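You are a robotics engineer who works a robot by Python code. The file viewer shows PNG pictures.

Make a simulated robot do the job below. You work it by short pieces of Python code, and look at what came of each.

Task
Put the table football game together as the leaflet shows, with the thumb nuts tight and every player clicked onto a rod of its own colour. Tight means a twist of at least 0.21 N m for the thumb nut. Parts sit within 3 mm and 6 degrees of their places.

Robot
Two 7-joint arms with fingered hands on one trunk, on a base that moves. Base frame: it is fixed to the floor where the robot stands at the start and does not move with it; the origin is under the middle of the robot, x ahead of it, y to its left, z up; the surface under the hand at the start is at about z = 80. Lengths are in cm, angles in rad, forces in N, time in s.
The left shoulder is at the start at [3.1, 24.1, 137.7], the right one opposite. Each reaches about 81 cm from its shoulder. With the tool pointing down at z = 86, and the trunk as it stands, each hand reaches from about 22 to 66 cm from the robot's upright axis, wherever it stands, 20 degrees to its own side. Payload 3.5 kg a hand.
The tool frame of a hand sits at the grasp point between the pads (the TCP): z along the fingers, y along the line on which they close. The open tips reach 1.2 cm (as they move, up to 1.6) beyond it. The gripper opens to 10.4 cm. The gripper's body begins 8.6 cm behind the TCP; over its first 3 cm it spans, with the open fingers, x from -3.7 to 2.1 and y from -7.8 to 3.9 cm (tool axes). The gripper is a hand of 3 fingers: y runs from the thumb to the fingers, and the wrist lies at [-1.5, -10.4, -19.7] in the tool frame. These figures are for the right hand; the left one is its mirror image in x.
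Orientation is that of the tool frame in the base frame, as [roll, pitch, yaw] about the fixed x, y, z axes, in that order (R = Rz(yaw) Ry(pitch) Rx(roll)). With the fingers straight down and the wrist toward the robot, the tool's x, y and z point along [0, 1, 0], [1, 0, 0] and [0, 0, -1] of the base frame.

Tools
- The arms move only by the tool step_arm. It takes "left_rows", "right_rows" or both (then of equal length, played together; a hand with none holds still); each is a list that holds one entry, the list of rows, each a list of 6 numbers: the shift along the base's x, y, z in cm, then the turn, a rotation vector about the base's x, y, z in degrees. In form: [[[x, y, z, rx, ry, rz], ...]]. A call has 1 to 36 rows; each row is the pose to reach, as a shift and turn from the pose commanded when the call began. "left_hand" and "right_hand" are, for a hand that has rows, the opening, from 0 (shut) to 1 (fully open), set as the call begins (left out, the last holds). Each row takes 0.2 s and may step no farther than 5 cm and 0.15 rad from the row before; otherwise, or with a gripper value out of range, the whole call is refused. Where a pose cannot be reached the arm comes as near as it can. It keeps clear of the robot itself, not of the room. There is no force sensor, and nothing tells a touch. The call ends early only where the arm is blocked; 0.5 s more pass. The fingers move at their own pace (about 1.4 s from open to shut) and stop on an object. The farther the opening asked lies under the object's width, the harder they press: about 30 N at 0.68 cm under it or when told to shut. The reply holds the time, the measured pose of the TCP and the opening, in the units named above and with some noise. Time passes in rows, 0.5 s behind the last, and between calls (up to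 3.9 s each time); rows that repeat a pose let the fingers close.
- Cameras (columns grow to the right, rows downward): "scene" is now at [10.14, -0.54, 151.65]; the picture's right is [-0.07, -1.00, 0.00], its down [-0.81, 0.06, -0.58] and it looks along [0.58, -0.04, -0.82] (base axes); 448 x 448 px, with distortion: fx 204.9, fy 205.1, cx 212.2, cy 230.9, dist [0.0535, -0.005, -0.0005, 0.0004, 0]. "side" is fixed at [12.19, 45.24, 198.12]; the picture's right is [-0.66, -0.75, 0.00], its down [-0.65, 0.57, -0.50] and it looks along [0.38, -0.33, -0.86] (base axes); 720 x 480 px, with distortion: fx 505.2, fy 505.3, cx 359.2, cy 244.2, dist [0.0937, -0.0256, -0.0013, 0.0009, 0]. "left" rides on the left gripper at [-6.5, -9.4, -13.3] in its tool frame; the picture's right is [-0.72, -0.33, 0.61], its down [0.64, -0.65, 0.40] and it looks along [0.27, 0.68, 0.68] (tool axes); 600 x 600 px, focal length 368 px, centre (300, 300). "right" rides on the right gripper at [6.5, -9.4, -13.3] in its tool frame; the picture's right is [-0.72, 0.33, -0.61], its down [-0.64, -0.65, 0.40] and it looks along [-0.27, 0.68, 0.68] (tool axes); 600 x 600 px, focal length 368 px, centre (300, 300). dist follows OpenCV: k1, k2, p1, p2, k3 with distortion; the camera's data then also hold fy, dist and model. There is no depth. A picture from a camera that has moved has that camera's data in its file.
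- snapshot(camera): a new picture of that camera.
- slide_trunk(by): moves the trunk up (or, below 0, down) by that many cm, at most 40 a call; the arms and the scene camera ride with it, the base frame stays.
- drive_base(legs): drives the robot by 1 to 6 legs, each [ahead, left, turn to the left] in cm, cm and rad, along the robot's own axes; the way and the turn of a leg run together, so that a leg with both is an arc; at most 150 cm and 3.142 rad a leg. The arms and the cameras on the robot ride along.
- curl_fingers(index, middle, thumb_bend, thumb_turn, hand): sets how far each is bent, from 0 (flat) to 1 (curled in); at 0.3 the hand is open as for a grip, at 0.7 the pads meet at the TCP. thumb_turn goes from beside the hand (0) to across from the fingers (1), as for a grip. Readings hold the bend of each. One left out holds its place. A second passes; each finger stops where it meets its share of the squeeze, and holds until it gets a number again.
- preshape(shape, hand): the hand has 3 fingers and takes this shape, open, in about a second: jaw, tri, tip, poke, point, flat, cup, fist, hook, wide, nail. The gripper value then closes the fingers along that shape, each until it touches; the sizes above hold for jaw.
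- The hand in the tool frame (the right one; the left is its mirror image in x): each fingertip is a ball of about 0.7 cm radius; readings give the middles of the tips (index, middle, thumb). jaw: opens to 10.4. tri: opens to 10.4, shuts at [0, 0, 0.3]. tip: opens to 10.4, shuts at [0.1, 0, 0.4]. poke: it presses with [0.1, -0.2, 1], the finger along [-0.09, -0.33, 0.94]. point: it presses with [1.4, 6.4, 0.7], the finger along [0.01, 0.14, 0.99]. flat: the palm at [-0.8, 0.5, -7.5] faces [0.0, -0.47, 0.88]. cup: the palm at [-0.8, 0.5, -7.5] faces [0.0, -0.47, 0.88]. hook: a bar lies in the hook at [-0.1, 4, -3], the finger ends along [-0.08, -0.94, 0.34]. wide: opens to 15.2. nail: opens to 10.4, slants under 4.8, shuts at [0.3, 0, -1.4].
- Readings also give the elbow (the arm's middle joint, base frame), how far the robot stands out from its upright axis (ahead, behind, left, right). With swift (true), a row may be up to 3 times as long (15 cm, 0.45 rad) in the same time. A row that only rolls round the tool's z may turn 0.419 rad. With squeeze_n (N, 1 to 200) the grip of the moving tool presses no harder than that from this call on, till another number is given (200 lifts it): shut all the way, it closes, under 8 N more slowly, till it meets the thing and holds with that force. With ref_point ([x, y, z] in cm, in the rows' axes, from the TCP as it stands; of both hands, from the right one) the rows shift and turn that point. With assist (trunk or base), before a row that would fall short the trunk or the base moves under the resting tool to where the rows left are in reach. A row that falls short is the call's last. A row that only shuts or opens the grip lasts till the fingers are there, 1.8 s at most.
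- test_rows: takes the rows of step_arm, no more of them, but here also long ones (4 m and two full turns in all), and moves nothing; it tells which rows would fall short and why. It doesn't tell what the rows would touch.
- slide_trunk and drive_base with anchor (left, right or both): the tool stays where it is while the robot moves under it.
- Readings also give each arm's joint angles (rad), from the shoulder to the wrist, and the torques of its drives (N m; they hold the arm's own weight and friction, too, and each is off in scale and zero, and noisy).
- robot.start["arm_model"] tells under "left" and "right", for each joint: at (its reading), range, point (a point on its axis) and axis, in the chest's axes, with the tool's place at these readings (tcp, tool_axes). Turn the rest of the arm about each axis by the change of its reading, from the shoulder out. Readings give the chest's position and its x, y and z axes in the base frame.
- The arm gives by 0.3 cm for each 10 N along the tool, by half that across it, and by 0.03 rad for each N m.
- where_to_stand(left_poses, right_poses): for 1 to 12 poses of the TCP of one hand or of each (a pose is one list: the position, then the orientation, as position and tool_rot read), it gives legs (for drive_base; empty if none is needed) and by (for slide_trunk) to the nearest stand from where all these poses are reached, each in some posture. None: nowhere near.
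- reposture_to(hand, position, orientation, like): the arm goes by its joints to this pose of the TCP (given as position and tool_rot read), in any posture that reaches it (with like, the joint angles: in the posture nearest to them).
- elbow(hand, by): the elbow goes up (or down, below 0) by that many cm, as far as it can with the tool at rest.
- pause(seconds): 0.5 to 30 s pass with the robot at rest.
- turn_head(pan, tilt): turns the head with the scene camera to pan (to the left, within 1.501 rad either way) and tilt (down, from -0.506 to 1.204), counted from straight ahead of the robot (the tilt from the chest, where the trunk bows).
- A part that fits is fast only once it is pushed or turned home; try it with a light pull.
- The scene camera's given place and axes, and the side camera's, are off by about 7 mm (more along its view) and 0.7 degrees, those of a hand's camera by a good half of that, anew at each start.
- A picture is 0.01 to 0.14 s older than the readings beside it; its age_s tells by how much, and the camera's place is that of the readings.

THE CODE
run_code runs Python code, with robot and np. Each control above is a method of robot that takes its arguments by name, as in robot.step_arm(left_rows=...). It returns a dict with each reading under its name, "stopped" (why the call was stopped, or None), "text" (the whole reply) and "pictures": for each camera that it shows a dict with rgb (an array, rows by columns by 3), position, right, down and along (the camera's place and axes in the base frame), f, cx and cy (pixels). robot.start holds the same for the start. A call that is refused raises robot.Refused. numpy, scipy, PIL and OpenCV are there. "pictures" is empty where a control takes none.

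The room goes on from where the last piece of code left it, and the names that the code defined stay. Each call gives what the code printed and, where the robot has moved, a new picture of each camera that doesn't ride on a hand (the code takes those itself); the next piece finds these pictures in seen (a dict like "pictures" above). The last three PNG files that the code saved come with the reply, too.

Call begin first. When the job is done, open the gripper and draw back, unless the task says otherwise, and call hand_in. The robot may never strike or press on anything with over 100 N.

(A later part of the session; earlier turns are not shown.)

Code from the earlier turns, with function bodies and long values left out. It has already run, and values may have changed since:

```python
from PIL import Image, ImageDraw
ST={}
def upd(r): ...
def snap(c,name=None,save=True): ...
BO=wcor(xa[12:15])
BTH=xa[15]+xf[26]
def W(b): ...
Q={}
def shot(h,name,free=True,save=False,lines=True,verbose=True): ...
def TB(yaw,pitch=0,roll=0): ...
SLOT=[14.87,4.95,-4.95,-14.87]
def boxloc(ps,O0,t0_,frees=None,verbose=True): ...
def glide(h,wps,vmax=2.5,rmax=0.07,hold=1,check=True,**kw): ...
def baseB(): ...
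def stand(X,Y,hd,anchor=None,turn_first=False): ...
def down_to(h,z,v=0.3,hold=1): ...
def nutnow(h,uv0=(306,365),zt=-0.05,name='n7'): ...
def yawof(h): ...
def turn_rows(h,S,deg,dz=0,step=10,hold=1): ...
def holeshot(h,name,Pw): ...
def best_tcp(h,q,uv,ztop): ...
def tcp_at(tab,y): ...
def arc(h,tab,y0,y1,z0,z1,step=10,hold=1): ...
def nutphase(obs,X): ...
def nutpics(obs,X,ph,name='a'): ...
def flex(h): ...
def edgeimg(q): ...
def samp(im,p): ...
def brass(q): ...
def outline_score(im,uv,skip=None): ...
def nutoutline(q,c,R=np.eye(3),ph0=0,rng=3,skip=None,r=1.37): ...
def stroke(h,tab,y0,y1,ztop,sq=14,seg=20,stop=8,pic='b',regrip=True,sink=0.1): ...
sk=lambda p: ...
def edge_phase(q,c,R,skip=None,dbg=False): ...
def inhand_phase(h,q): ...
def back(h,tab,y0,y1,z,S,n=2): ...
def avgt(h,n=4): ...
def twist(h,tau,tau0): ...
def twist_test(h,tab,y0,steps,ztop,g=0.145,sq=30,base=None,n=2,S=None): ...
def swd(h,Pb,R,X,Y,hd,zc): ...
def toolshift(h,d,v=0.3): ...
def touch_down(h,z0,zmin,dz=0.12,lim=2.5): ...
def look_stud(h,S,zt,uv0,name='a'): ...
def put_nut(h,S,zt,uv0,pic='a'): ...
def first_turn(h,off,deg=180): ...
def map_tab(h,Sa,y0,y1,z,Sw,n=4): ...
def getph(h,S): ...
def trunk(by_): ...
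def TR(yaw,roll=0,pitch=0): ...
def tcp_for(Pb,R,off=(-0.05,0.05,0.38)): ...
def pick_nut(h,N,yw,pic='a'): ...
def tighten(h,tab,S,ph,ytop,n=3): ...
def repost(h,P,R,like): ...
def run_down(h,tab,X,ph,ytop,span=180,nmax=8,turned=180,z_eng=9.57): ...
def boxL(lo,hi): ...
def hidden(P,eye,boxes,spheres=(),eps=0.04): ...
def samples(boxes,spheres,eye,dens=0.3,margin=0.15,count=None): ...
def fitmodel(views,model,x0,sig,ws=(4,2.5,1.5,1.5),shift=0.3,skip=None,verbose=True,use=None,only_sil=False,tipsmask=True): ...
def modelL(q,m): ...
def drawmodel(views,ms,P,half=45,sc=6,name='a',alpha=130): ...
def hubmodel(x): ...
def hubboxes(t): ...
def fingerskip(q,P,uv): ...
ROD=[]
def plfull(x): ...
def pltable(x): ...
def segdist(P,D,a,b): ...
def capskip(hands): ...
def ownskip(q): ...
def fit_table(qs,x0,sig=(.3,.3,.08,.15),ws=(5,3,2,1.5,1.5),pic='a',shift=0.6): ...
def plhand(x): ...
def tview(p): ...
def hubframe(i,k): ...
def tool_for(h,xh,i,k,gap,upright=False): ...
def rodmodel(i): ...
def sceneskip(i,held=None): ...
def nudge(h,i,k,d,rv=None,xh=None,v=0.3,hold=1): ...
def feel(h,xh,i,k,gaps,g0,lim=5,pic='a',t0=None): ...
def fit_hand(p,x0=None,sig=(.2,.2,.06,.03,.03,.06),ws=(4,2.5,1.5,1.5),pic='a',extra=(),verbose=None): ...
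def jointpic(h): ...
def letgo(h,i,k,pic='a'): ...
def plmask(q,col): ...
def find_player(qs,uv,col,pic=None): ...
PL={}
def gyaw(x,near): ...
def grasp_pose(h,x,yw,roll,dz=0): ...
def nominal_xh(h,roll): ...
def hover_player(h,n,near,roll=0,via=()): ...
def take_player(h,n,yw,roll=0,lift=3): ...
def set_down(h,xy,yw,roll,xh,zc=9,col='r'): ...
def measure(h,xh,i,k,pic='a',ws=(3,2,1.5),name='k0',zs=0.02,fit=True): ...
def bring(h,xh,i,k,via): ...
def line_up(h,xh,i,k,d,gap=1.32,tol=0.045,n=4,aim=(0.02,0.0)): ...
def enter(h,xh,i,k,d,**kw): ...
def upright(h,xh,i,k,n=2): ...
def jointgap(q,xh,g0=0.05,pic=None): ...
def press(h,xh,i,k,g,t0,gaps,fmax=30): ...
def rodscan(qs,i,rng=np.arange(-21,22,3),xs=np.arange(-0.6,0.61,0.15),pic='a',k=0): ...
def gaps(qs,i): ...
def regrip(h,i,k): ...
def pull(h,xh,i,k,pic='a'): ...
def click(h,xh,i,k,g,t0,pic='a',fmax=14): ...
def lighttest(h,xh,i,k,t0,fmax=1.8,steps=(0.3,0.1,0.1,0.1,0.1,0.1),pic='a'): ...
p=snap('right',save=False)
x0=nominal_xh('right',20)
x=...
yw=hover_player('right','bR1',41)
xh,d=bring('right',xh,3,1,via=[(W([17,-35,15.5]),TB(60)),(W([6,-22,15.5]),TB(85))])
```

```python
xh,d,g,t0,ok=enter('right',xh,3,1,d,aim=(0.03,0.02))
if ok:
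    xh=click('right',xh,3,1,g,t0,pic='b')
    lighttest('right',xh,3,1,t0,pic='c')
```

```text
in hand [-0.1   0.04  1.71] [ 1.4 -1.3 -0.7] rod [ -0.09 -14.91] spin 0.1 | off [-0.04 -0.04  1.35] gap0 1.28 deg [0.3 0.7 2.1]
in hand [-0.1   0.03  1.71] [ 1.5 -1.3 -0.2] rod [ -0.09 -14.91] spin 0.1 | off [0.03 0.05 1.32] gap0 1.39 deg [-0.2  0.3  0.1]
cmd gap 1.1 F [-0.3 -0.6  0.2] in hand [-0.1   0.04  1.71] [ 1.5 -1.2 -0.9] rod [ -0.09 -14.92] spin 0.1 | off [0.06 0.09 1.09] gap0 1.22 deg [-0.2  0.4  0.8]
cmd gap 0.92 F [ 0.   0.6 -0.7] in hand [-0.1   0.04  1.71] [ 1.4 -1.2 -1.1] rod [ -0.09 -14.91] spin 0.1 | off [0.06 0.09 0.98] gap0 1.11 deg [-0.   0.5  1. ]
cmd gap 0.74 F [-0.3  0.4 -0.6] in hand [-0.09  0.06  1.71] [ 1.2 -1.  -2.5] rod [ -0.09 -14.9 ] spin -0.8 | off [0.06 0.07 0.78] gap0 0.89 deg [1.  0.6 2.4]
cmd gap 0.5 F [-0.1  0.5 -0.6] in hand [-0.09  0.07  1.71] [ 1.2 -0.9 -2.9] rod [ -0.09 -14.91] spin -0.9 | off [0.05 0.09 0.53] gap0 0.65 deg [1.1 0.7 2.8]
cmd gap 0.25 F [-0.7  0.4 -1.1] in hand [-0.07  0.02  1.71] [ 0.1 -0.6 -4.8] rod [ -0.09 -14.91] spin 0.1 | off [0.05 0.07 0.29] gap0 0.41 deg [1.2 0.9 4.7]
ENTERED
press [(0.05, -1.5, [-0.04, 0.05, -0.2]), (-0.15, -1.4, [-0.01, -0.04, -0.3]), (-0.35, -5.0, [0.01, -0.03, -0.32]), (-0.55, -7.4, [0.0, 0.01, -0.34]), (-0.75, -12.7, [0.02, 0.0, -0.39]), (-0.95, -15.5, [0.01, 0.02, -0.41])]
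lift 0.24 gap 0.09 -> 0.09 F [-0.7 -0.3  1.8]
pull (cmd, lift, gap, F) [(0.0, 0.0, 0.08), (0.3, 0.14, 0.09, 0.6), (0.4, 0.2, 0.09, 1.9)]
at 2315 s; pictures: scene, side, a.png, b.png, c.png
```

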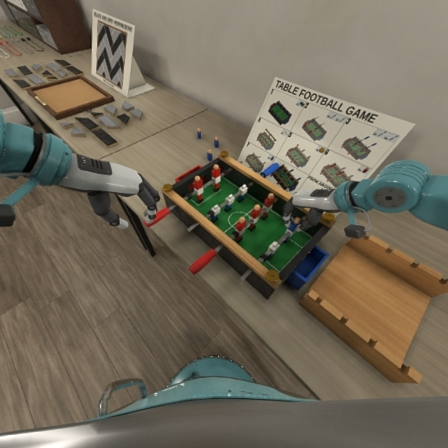

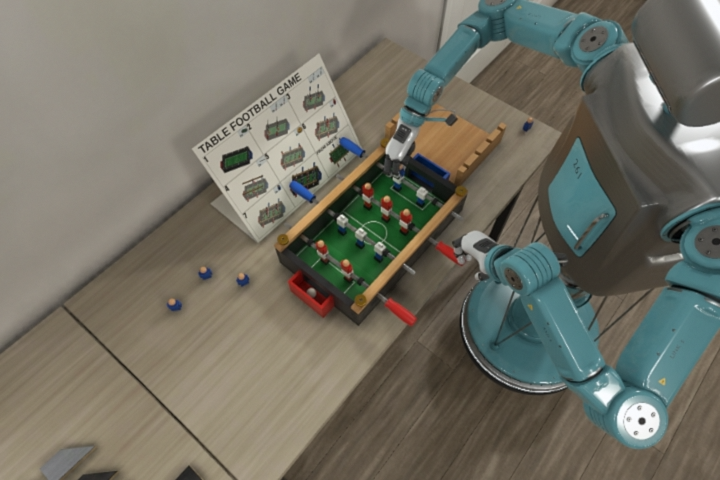

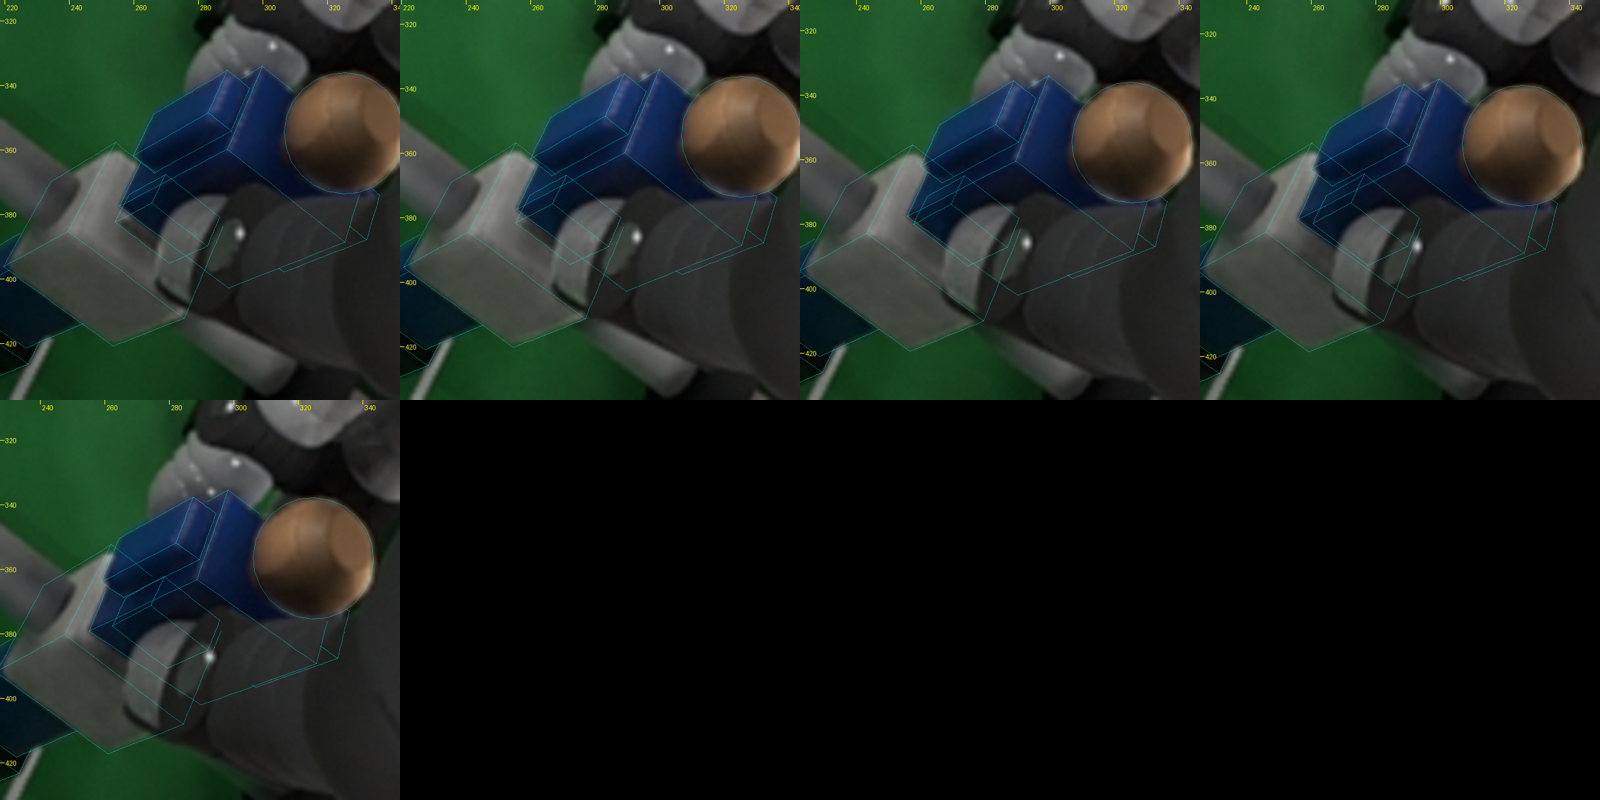

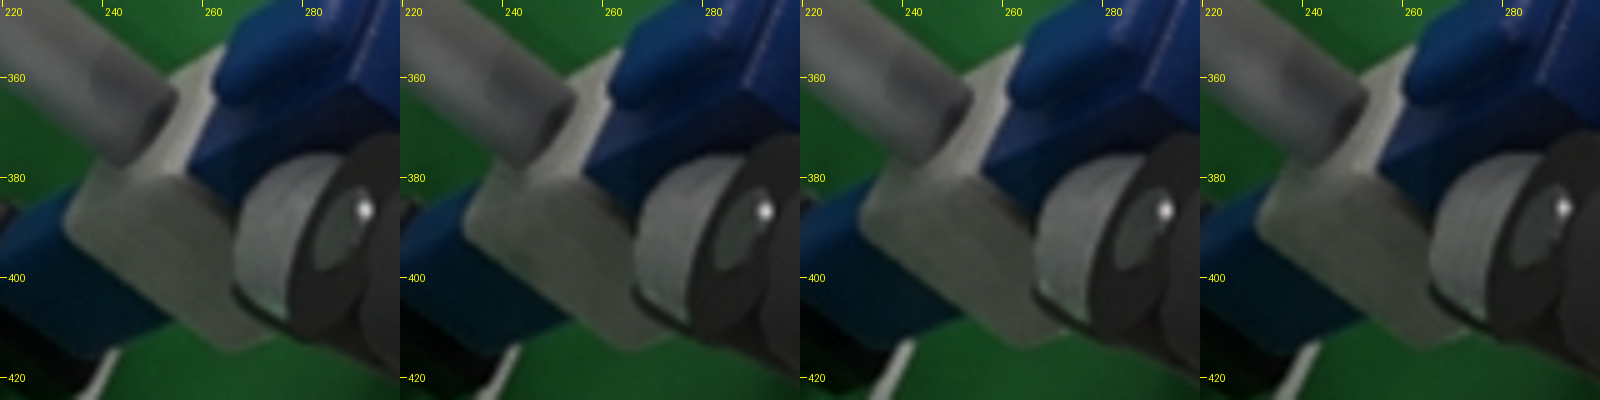

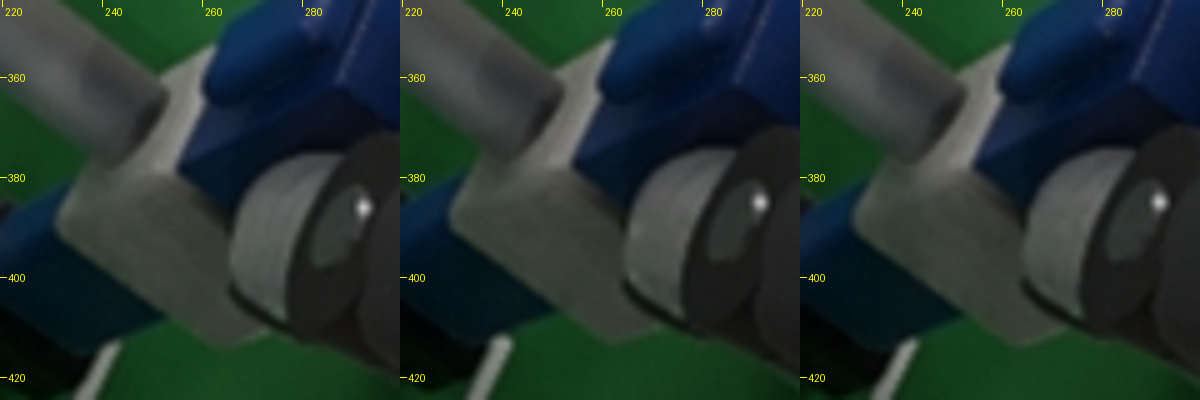

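```python
xh=upright('right',xh,3,1); letgo('right',3,1,pic='c')
v=gaps([Q['k1']],3)
down_to('right',16,2);glide('right',[(W([3,-22,16]),TB(55))],vmax=2.5,rmax=0.1)
trunk(7)
stand(-61,-33,8)
print(swd('right',[-11.3,-58.3,-0.3],TB(-6),*baseB(),129),swd('right',[-11.3,-58.3,9],TB(-6),*baseB(),129),ST['right_joint angles'])
yw=hover_player('right','bR2',-6);print(yw)
Image.fromarray(Q['pv4']['rgb']).save('b.png')
```

```text
in hand [-0.    0.04  1.72] [ 0.5 -1.2 -4.5] rod [ -0.13 -14.9 ] spin 0.7 | off [ 0.06  0.1  -0.02] gap0 0.13 deg [0.3 0.3 4.4]
in hand [-0.    0.04  1.71] [ 0.4 -1.7 -3.4] rod [ -0.12 -14.91] spin -0.1 | off [ 0.07  0.11 -0.04] gap0 0.12 deg [ 0.4 -0.2  3.3]
in hand [-0.    0.02  1.71] [ 0.7 -1.8 -2.9] rod [ -0.12 -14.9 ] spin -0.4 | off [ 0.08  0.1  -0.04] gap0 0.12 deg [ 0.4 -0.3  2.8]
rod 3 [ -0.1  -14.93   5.61  -0.01   3.99] spin -0.6
rod 3 [ -0.1  -14.93   5.6   -0.01   3.98] spin -0.6 gaps {1: np.float64(0.03)} sd [0.02]
right B [  2.8  -21.95  15.96] err [-0.2   0.05 -0.04] [-0.  -0.1 -0.2] w 3.15 q [ 0.98  1.38 -1.    2.42  0.85 -1.21  1.02] t 2324.8
chest [22.68, -41.58, 129.02] None L [-28.7   3.9  29.1] R [  3.1 -22.   22.8]
base [-61.3 -32.9   8.3] None 2329.7 [] L [-23.  -15.4  29.1] R [-16.5 -55.8  22.7]
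41.8 36.3 [0.684, 1.264, -0.695, 2.36, 0.85, -1.293, 0.911]
right B [-11.2  -58.31   4.96] err [-0.03  0.04  0.01] [0.2 0.3 0.2] w 3.15 q [ 0.45  0.96 -0.83  1.89  0.34 -1.12  1.14] t 2333.6
n [83] med 0.56 shifts [-0.1  0. ]
player [-11.14 -58.38  -1.97] yaw 82.9 [0.04 0.04 0.06 0.01]
-7.147866346018475
at 2334 s; pictures: scene, side, c.png, a.png, b.png
```

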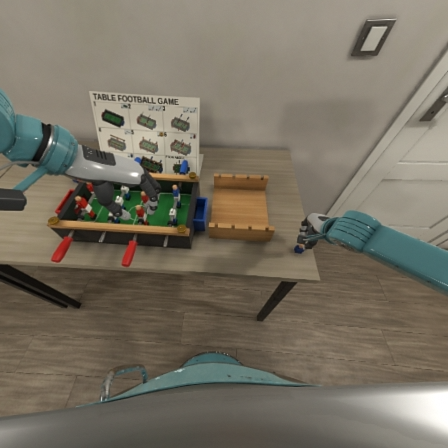

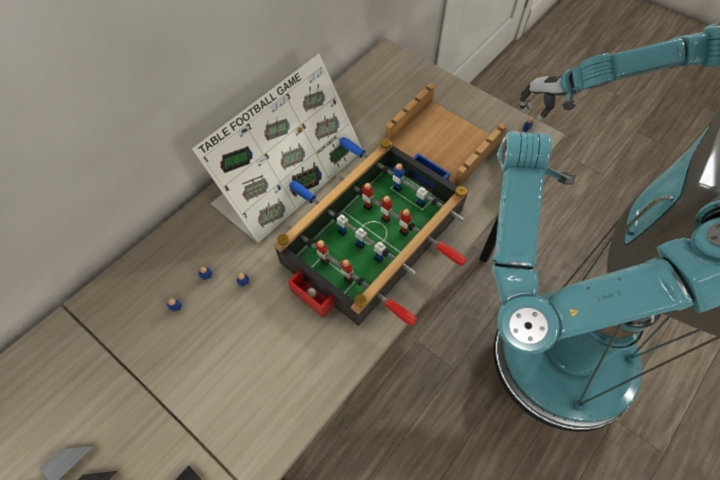

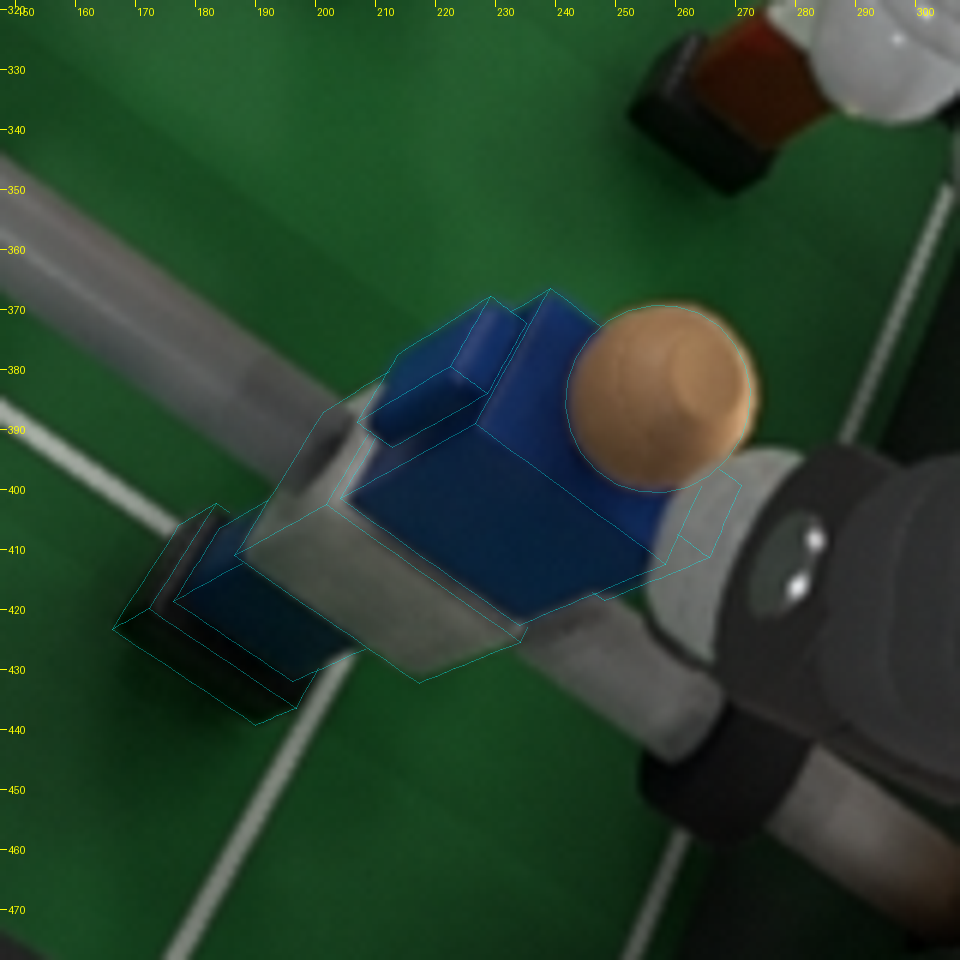

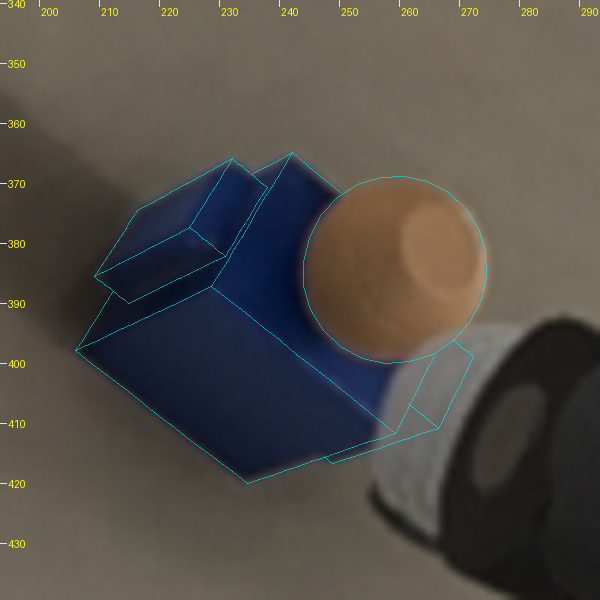

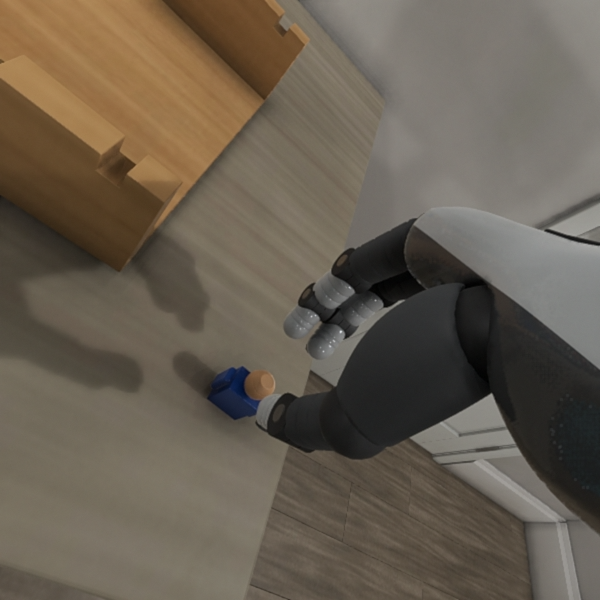

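```python
xh=take_player('right','bR2',yw,0)
down_to('right',12,2)
glide('right',[(W([-14,-50,18]),TB(35))],vmax=2.5,rmax=0.1)
stand(-47,-28,34,turn_first=True)
q=shot('right','r0',verbose=False);r=boxloc([q['raw']],BO,BTH)
xh,d=bring('right',xh,3,0,via=[(W([-3,-18,15.5]),TB(85))])
```

```text
right B [-11.02 -58.47   0.14] err [ 0.03 -0.08  0.19] [ 0.1 -0.2 -0.2] w 3.15 q [ 0.42  0.88 -0.87  1.74  0.23 -1.01  1.19] t 2335.6
off [ 0.08 -0.17 -0.06] -0.4
off [ 0.01 -0.08 -0.05] 0.0
off [-0.   -0.05 -0.06] -0.2
[[0.84, 1.36, 0.47], [-0.94, 1.28, 0.35], [-0.04, -1.16, 0.23]]
in hand [-0.11  0.04  1.92] [ 1.6 -2.7  2.2]
right B [-13.97 -49.96  18.23] err [0.03 0.04 0.23] [-0.1 -0.1 -0.2] w 1.3 q [ 0.74  1.06 -0.82  2.15  0.9  -1.12  0.48] t 2346.5
base [-47.  -28.2  33.9] None 2349.5 [] L [-20.1   4.1  29.2] R [  2.9 -23.   18.1]
box shift [ 0. -0.  0.] turn 0.0 n [77] [53] med 0.23
right B [ -4.19 -14.93  11.14] err [-0.09  0.02  0.06] [ 0.1 -0.1 -0.3] w 1.3 q [ 0.76  0.79 -1.    1.9   1.1  -0.98 -0.12] t 2354.8
in hand [-0.   -0.01  1.92] [ 2.7 -1.2  1.7] rod [ -0.13 -14.92] spin -0.7 | off [-0.08  0.02  2.7 ] gap0 2.67 deg [-1.   1.3  0.4]
at 2355 s; pictures: scene, side, b.png, a.png
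```

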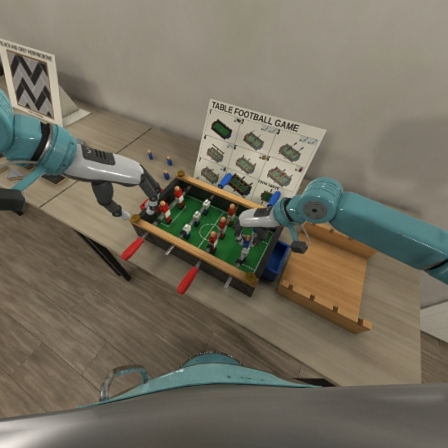

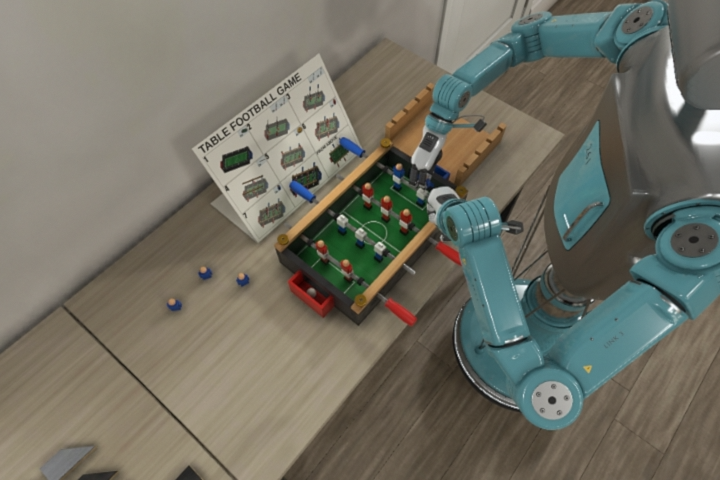

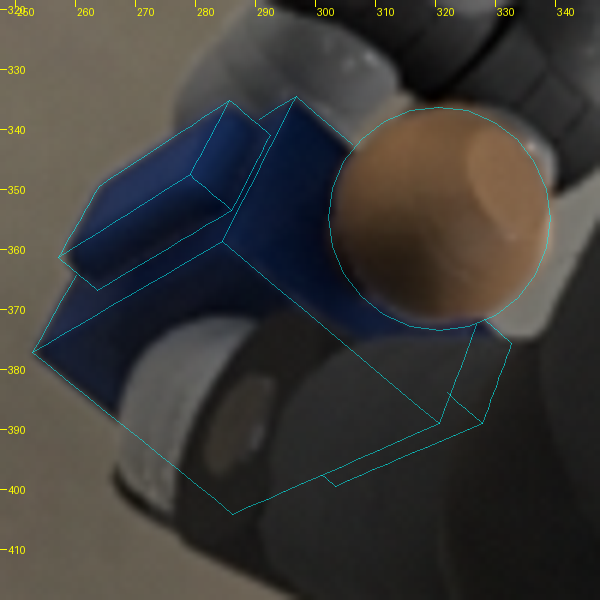

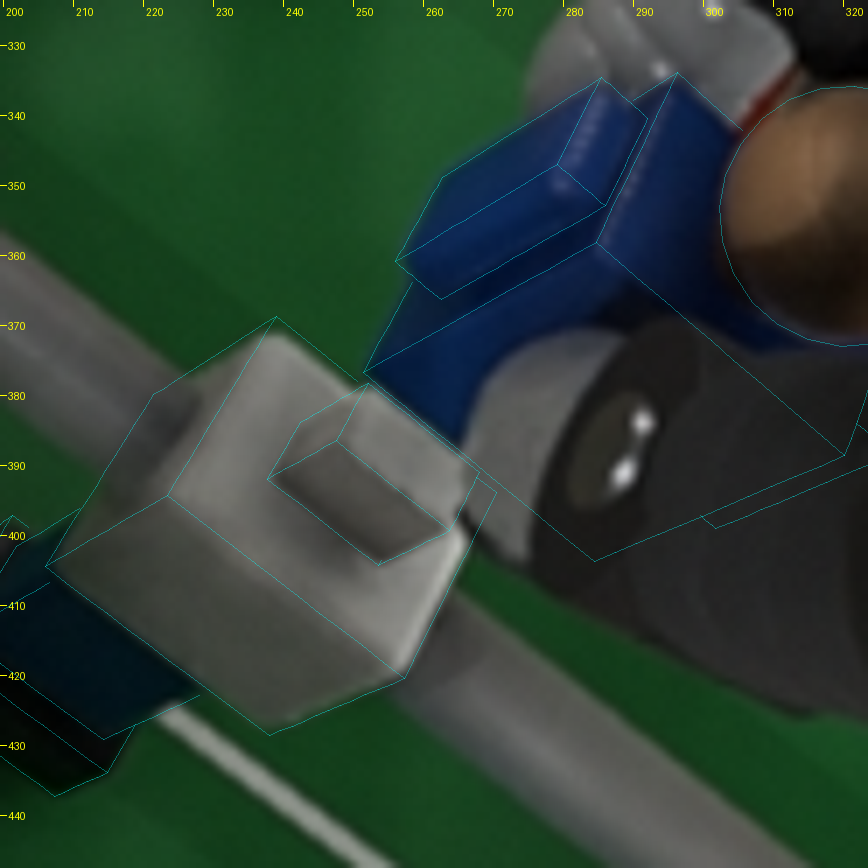

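```python
xh,d,g,t0,ok=enter('right',xh,3,0,d,aim=(0.03,0.02))
if ok:
    xh=click('right',xh,3,0,g,t0,pic='b')
    lighttest('right',xh,3,0,t0,pic='c')
```

```text
in hand [-0.07  0.04  1.91] [ 1.1 -0.1  2.5] rod [ -0.12 -14.92] spin -0.7 | off [0.14 0.04 1.27] gap0 1.40 deg [ 0.4  2.5 -0.4]
in hand [-0.07  0.05  1.91] [ 1.  -0.2  2.5] rod [ -0.12 -14.91] spin -0.7 | off [0.05 0.02 1.4 ] gap0 1.45 deg [ 0.2  0.7 -0.1]
cmd gap 1.1 F [-0.1  0.5 -0.4] in hand [-0.06  0.06  1.91] [ 0.9 -0.   2.1] rod [ -0.12 -14.91] spin -0.7 | off [0.07 0.05 1.09] gap0 1.18 deg [0.2 0.7 0.4]
cmd gap 0.92 F [-0.1  0.7 -0.5] in hand [-0.08  0.05  1.92] [ 1.3 -0.8  1.8] rod [ -0.11 -14.91] spin -0.8 | off [0.08 0.03 0.94] gap0 1.03 deg [-0.  -0.   0.7]
cmd gap 0.74 F [-0.3 -0.2  0.7] in hand [-0.08  0.06  1.92] [ 1.2 -0.9  1.7] rod [ -0.11 -14.9 ] spin -2.3 | off [ 0.08 -0.02  0.75] gap0 0.78 deg [ 1.5 -0.1  0.8]
cmd gap 0.5 F [ 0.1  0.6 -0.6] in hand [-0.08  0.06  1.92] [ 1.2 -0.8  1.6] rod [ -0.11 -14.89] spin -2.5 | off [ 0.08 -0.01  0.45] gap0 0.48 deg [ 1.8 -0.1  0.9]
cmd gap 0.25 F [-0.2  0.7 -1. ] in hand [-0.08  0.05  1.91] [ 1.6 -0.8  1.9] rod [ -0.14 -14.9 ] spin -2.5 | off [ 0.09 -0.01  0.17] gap0 0.20 deg [ 1.4 -0.1  0.6]
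ENTERED
press [(0.05, -2.1, [-0.01, 0.0, -0.14]), (-0.15, -5.1, [-0.01, 0.03, -0.15]), (-0.35, -8.2, [-0.02, 0.04, -0.18]), (-0.55, -9.9, [-0.02, 0.05, -0.21]), (-0.75, -13.1, [-0.06, 0.06, -0.24]), (-0.95, -17.1, [-0.04, 0.06, -0.27])]
lift 0.29 gap 0.09 -> 0.09 F [-0.4  0.8  0.3]
pull (cmd, lift, gap, F) [(0.0, 0.0, 0.1), (0.3, 0.15, 0.09, 0.4), (0.4, 0.28, 0.09, 0.9), (0.5, 0.37, 0.12, 2.1)]
at 2389 s; pictures: scene, side, a.png, b.png, c.png
```

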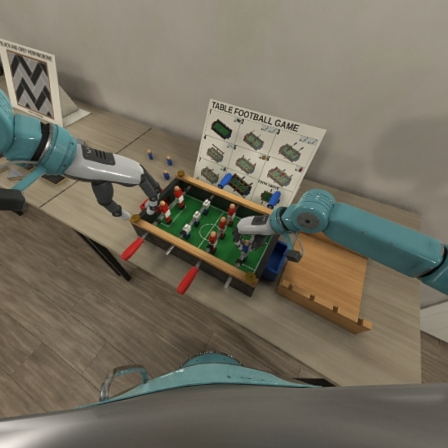

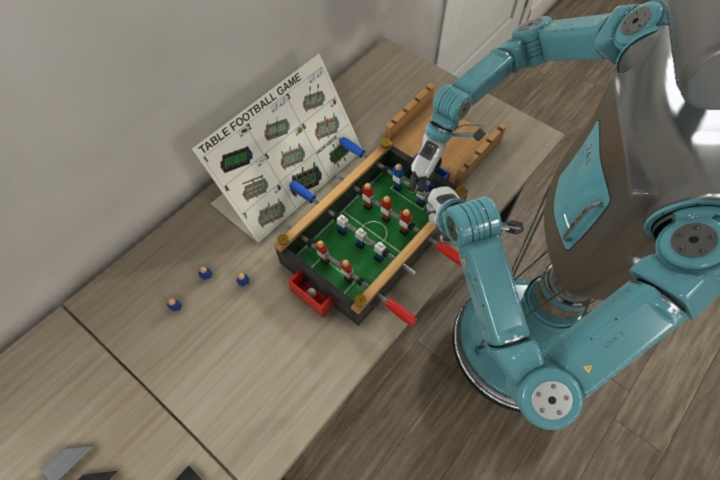

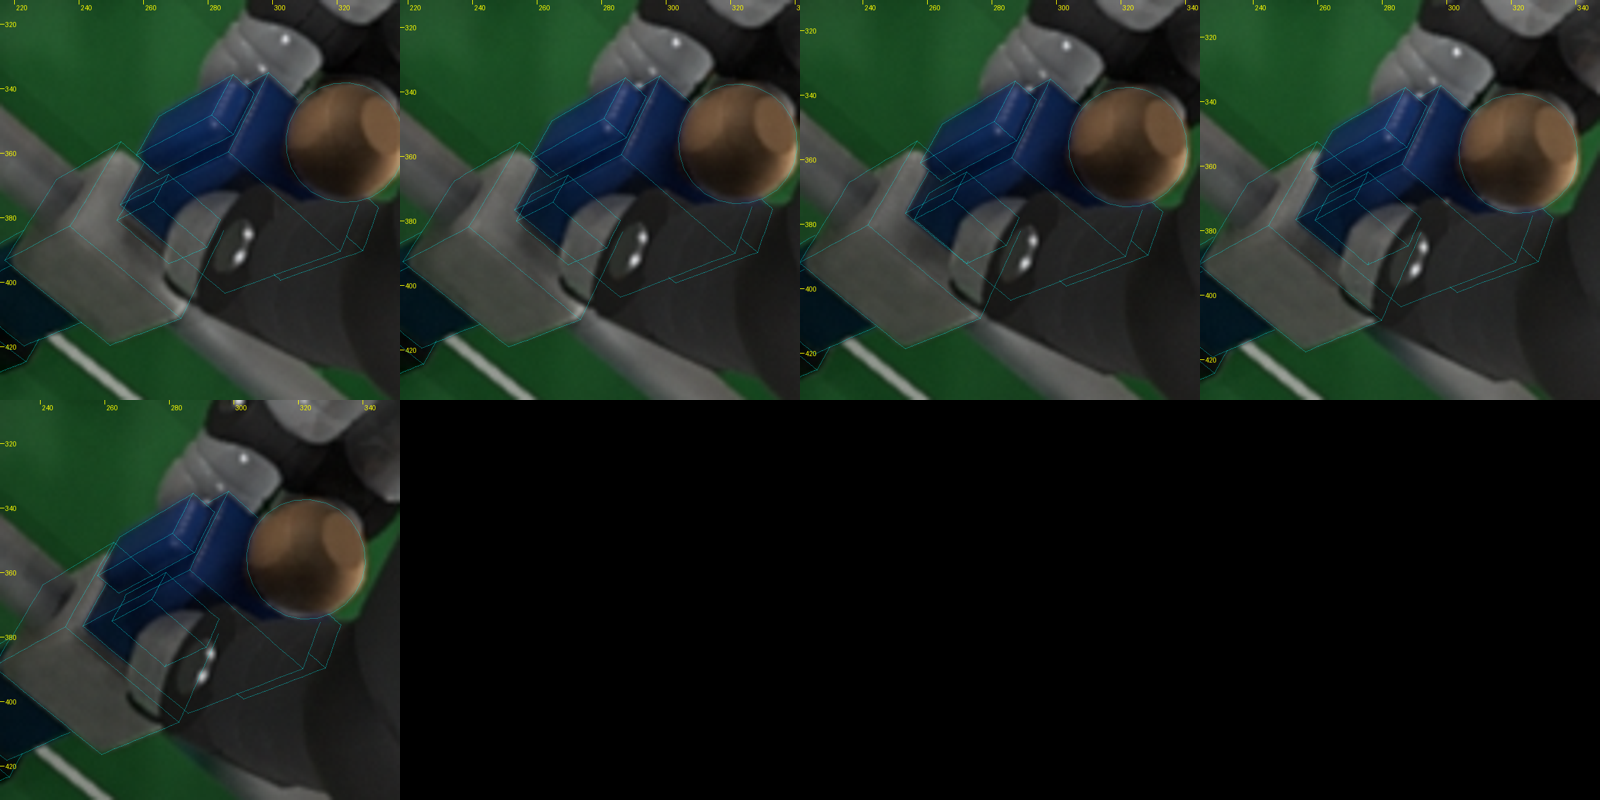

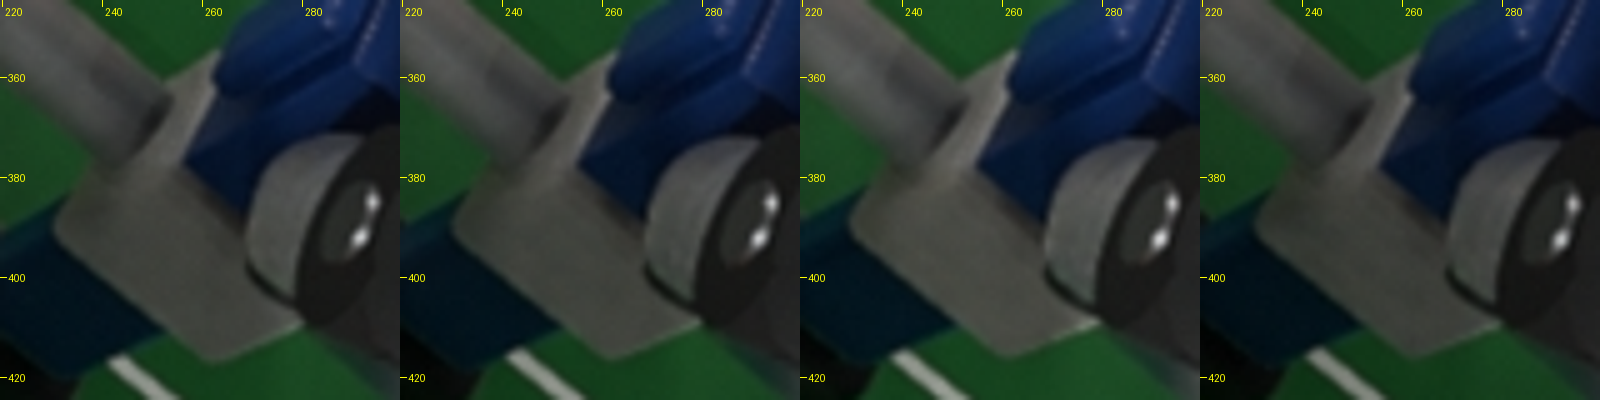

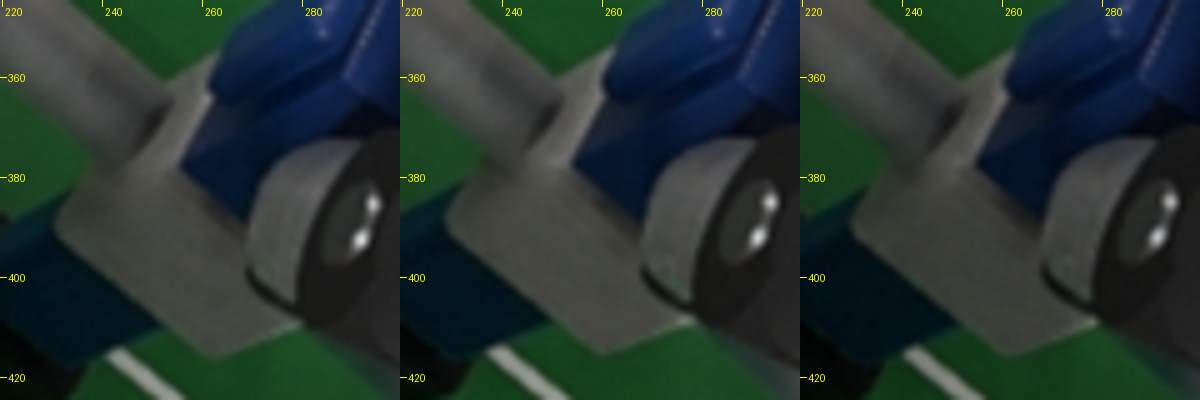

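```python
xh=upright('right',xh,3,0); letgo('right',3,0,pic='c')
v=gaps([Q['k1']],3)
down_to('right',20,2.5);glide('right',[(W([-5,-19,28]),TB(65))],vmax=2.5,rmax=0.1)
stand(-45.8,26,-35,turn_first=True)
print(ST['chest position'],ST['left_joint angles'],ST['left_gripper_width'])
b=baseB()
for n,yw in [('bL1',-18.6),('bL2',-30),('bL3',-42)]: print(n,[swd('left',[*PL[n][:2],z],TB(yw),*b,zc) for zc in (129,126,123) for z in (-0.3,9)])
print([[swd('left',[x,4.95,z],TB(-90),*b,zc) for x in (-6,6) for z in (8,15.5)] for zc in (129,126,123)])
q=shot('left','r0',verbose=False);Image.fromarray(q['rgb']).save('a.png')
```

```text
in hand [-0.14  0.04  1.91] [ 3.1 -1.3  2.4] rod [ -0.1 -14.9] spin -2.3 | off [0.07 0.   0.01] gap0 0.06 deg [-0.3 -0.7 -0.1]
in hand [-0.13  0.04  1.91] [ 3.5 -1.5  2.9] rod [ -0.12 -14.92] spin -0.6 | off [0.08 0.   0.01] gap0 0.06 deg [-0.5 -0.6 -0.3]
in hand [-0.12  0.04  1.91] [ 3.4 -1.3  3. ] rod [ -0.1  -14.93] spin 0.6 | off [ 0.07 -0.01  0.  ] gap0 0.04 deg [-0.8 -0.6 -0.4]
rod 3 [ -0.07 -14.97   5.6    0.06   4.  ] spin 3.3
rod 3 [ -0.03 -15.     5.58   0.13   4.02] spin 7.3 gaps {0: np.float64(-0.04), 1: np.float64(0.05)} sd [0.04 0.2 ]
right B [ -4.92 -19.03  28.02] err [ 0.08 -0.03  0.02] [ 0.   0.3 -0.2] w 3.31 q [ 1.03  0.89 -0.83  2.37  1.03 -1.5   0.69] t 2398.7
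base [-46.4  24.9 -34.4] None 2405.1 [] L [-6.4 12.  29.2] R [-22.4 -10.4  28. ]
[14.43, 14.22, 128.96] [1.011, 0.763, -0.73, 2.133, 1.401, -1.428, -0.07] 3.11
bL1 [45.7, 40.7, 43.5, 39.0, 41.4, 37.4]
bL2 [53.4, 49.2, 51.5, 47.7, 49.6, 46.3]
bL3 [55.5, 51.5, 53.8, 50.2, 52.1, 49.0]
[[41.0, 38.0, 49.1, 46.6], [39.1, 36.6, 47.4, 45.3], [37.4, 35.4, 45.9, 44.3]]
at 2405 s; pictures: scene, side, c.png, a.png
```

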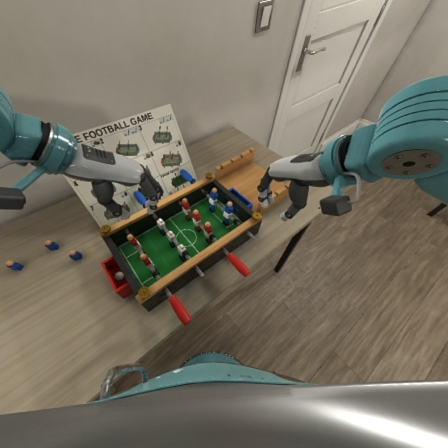

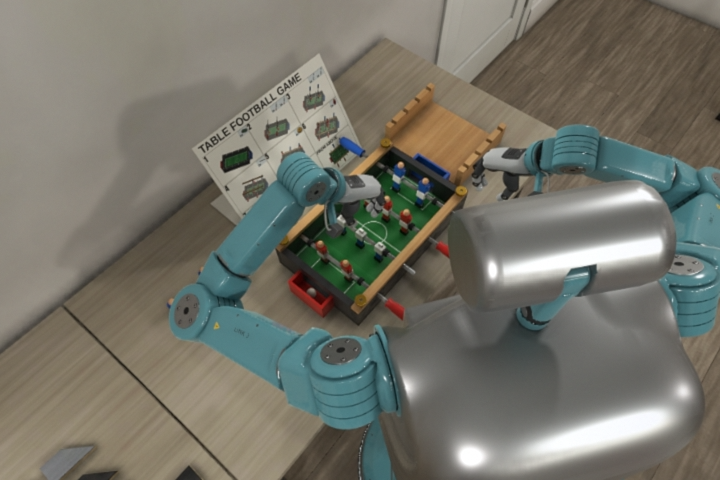

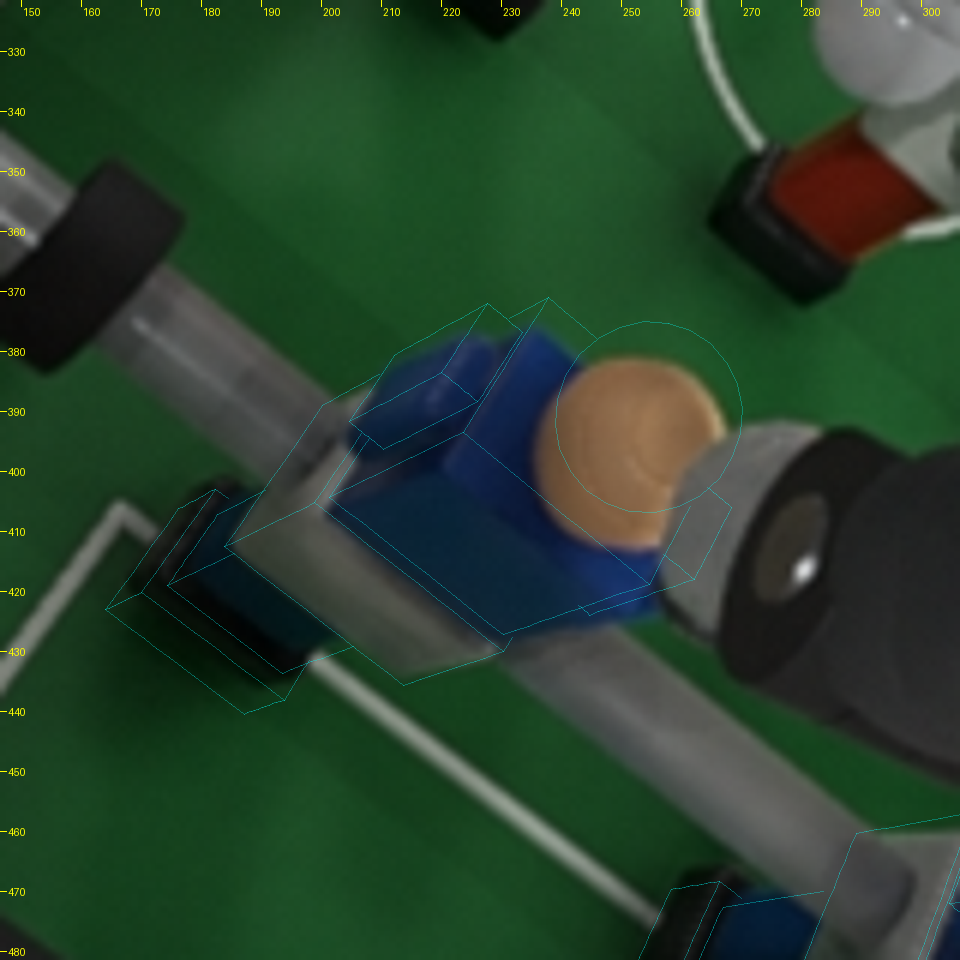

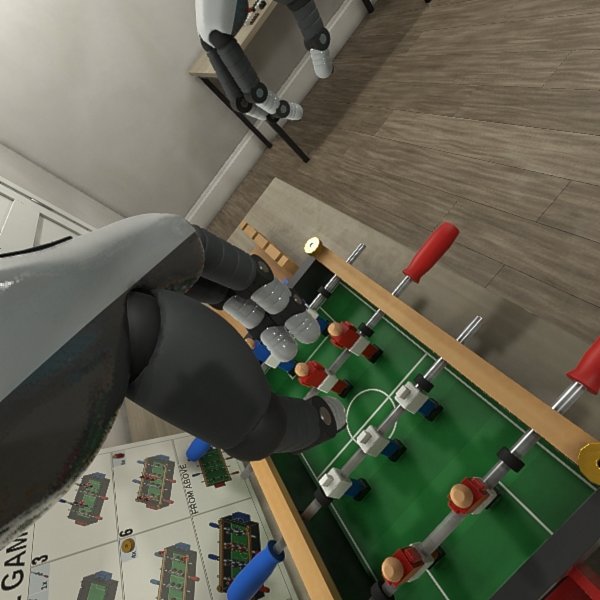

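```python
glide('left',[(W([3,22,17]),TB(-75))],vmax=2.5,rmax=0.1,hold=2)
q=shot('left','r1',verbose=False);Image.fromarray(q['rgb']).save('b.png')
def allrods(qs,pic='a',ii=range(4),half=70,sc=4):
    ims=[]
    for i in ii:
        rodscan(qs,i,pic=None)
        ims.append(drawmodel(qs[:1],[rodmodel(i)(ROD[i])],W([0,SLOT[i],6.5]),half=half,sc=sc,name=None,alpha=70))
    if pic:
        s=ims[0].size[0];I=Image.new('RGB',(2*s,s*(-(-len(ims)//2))));[I.paste(m,(s*(j%2),s*(j//2))) for j,m in enumerate(ims)];I.save(pic+'.png')
allrods([q],half=90,sc=3)
upd(robot.pause(seconds=20))
q=shot('left','r1',verbose=False);allrods([q],pic=None)
```

```text
left B [ 2.87 21.89 16.96] err [-0.13 -0.11 -0.04] [-0.2  0.3  0.2] w 3.11 q [ 0.55  1.13 -0.64  2.1   1.14 -1.02  0.05] t 2407.5
rod 0 [-0.07 14.97  5.59 -0.09  4.03] spin -4.9
rod 1 [0.06 4.96 5.59 0.07 6.22] spin 4.0
rod 2 [-0.03 -5.03  5.64 -0.03  6.2 ] spin -1.6
rod 3 [ -0.06 -14.98   5.64   0.12   4.  ] spin 7.0
rod 0 [-0.08 14.98  5.59 -0.09  4.02] spin -4.9
rod 1 [0.05 4.97 5.59 0.07 6.21] spin 4.0
rod 2 [-0.04 -5.03  5.64 -0.03  6.21] spin -1.6
rod 3 [ -0.07 -14.99   5.64   0.12   4.  ] spin 6.7
at 2428 s; pictures: scene, side, b.png, a.png
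```

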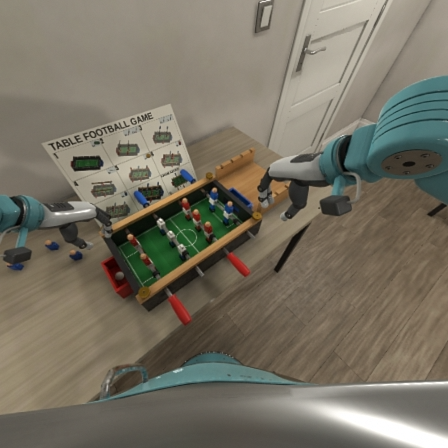

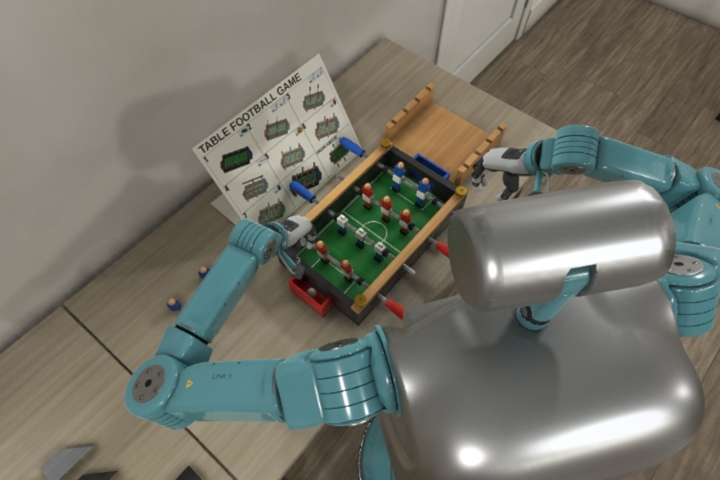

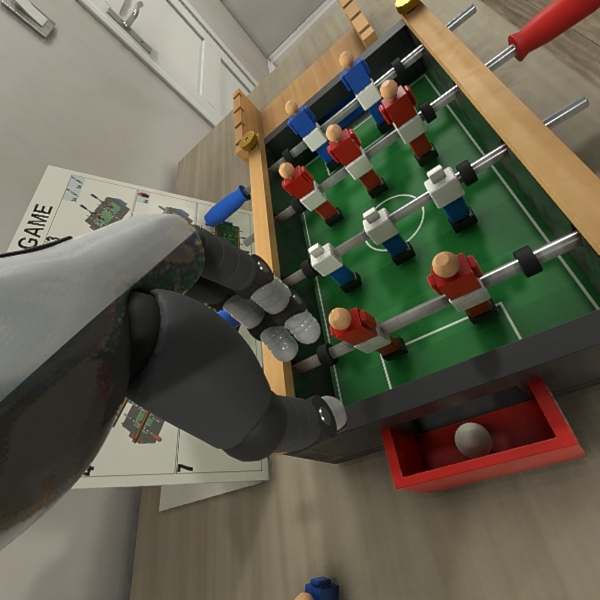

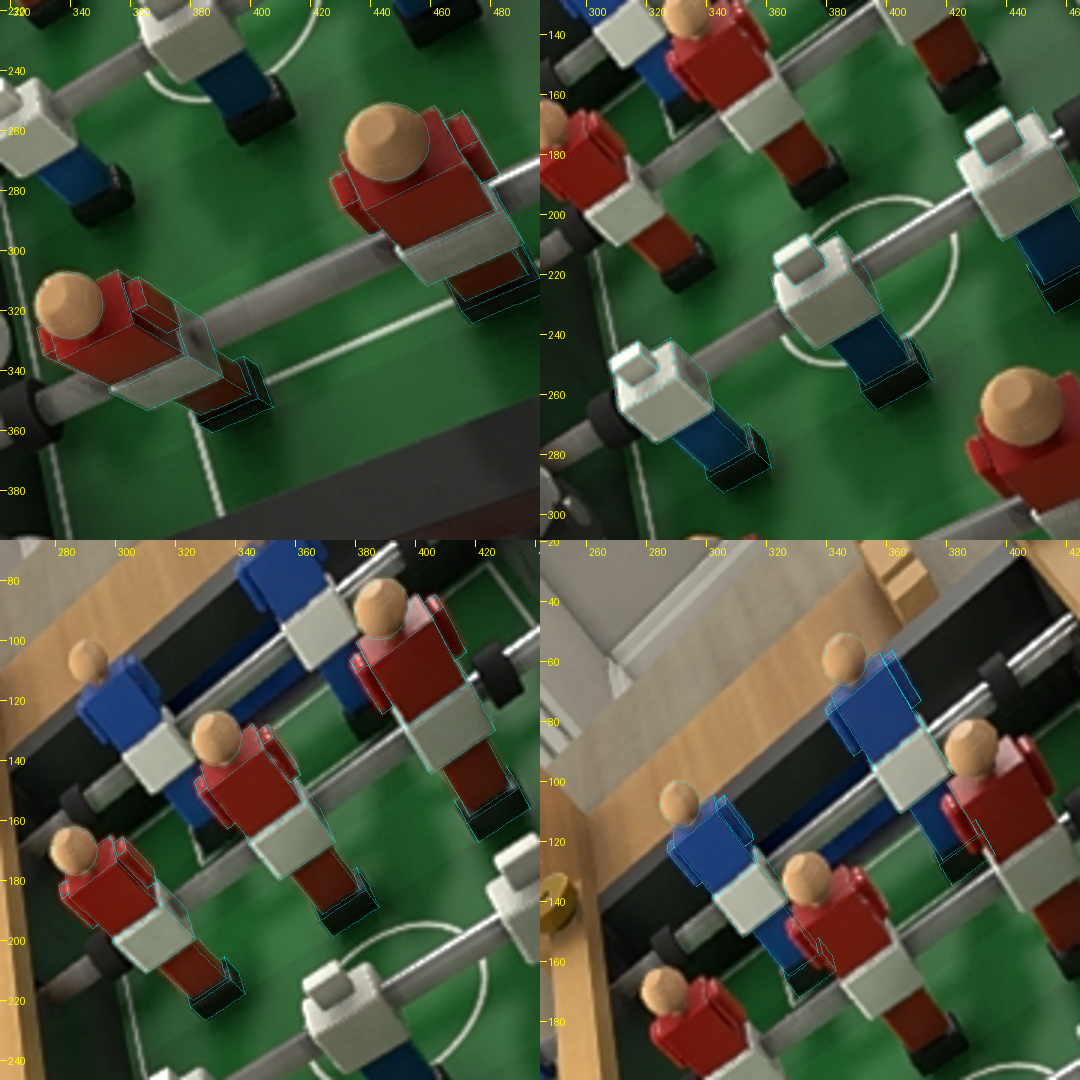

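```python
r=boxloc([Q['r1']['raw']],BO,BTH)
glide('left',[(W([8,30,18]),TB(-55))],vmax=2.5,rmax=0.1)
trunk(-3)
yw=hover_player('left','bL3',-42,via=[(W([17,41,12]),TB(-45))]);print(yw)
Image.fromarray(Q['pv4']['rgb']).save('b.png')
```

```text
box shift [0.03 0.02 0.  ] turn 0.01 n [81] [14] med 0.13
left B [ 8.14 29.94 18.05] err [ 0.14 -0.06  0.05] [-0.   0.1 -0.2] w 3.11 q [ 0.37  1.42 -0.53  2.1   1.12 -0.83  0.34] t 2429.7
chest [15.06, 13.93, 125.91] None L [ 7.9 30.1 15. ] R [-22.5 -10.6  25.2]
left B [24.54 46.95  4.93] err [ 0.27  0.05 -0.02] [ 0.2  0.1 -0.1] w 3.11 q [ 0.36  1.22 -0.47  1.16  1.67 -0.7  -0.58] t 2435.8
n [82] med 0.42 shifts [0.  0.1]
player [24.25 47.   -1.91] yaw -131.3 [0.05 0.03 0.06 0.01]
-41.26033549332149
at 2436 s; pictures: scene, side, a.png, b.png
```

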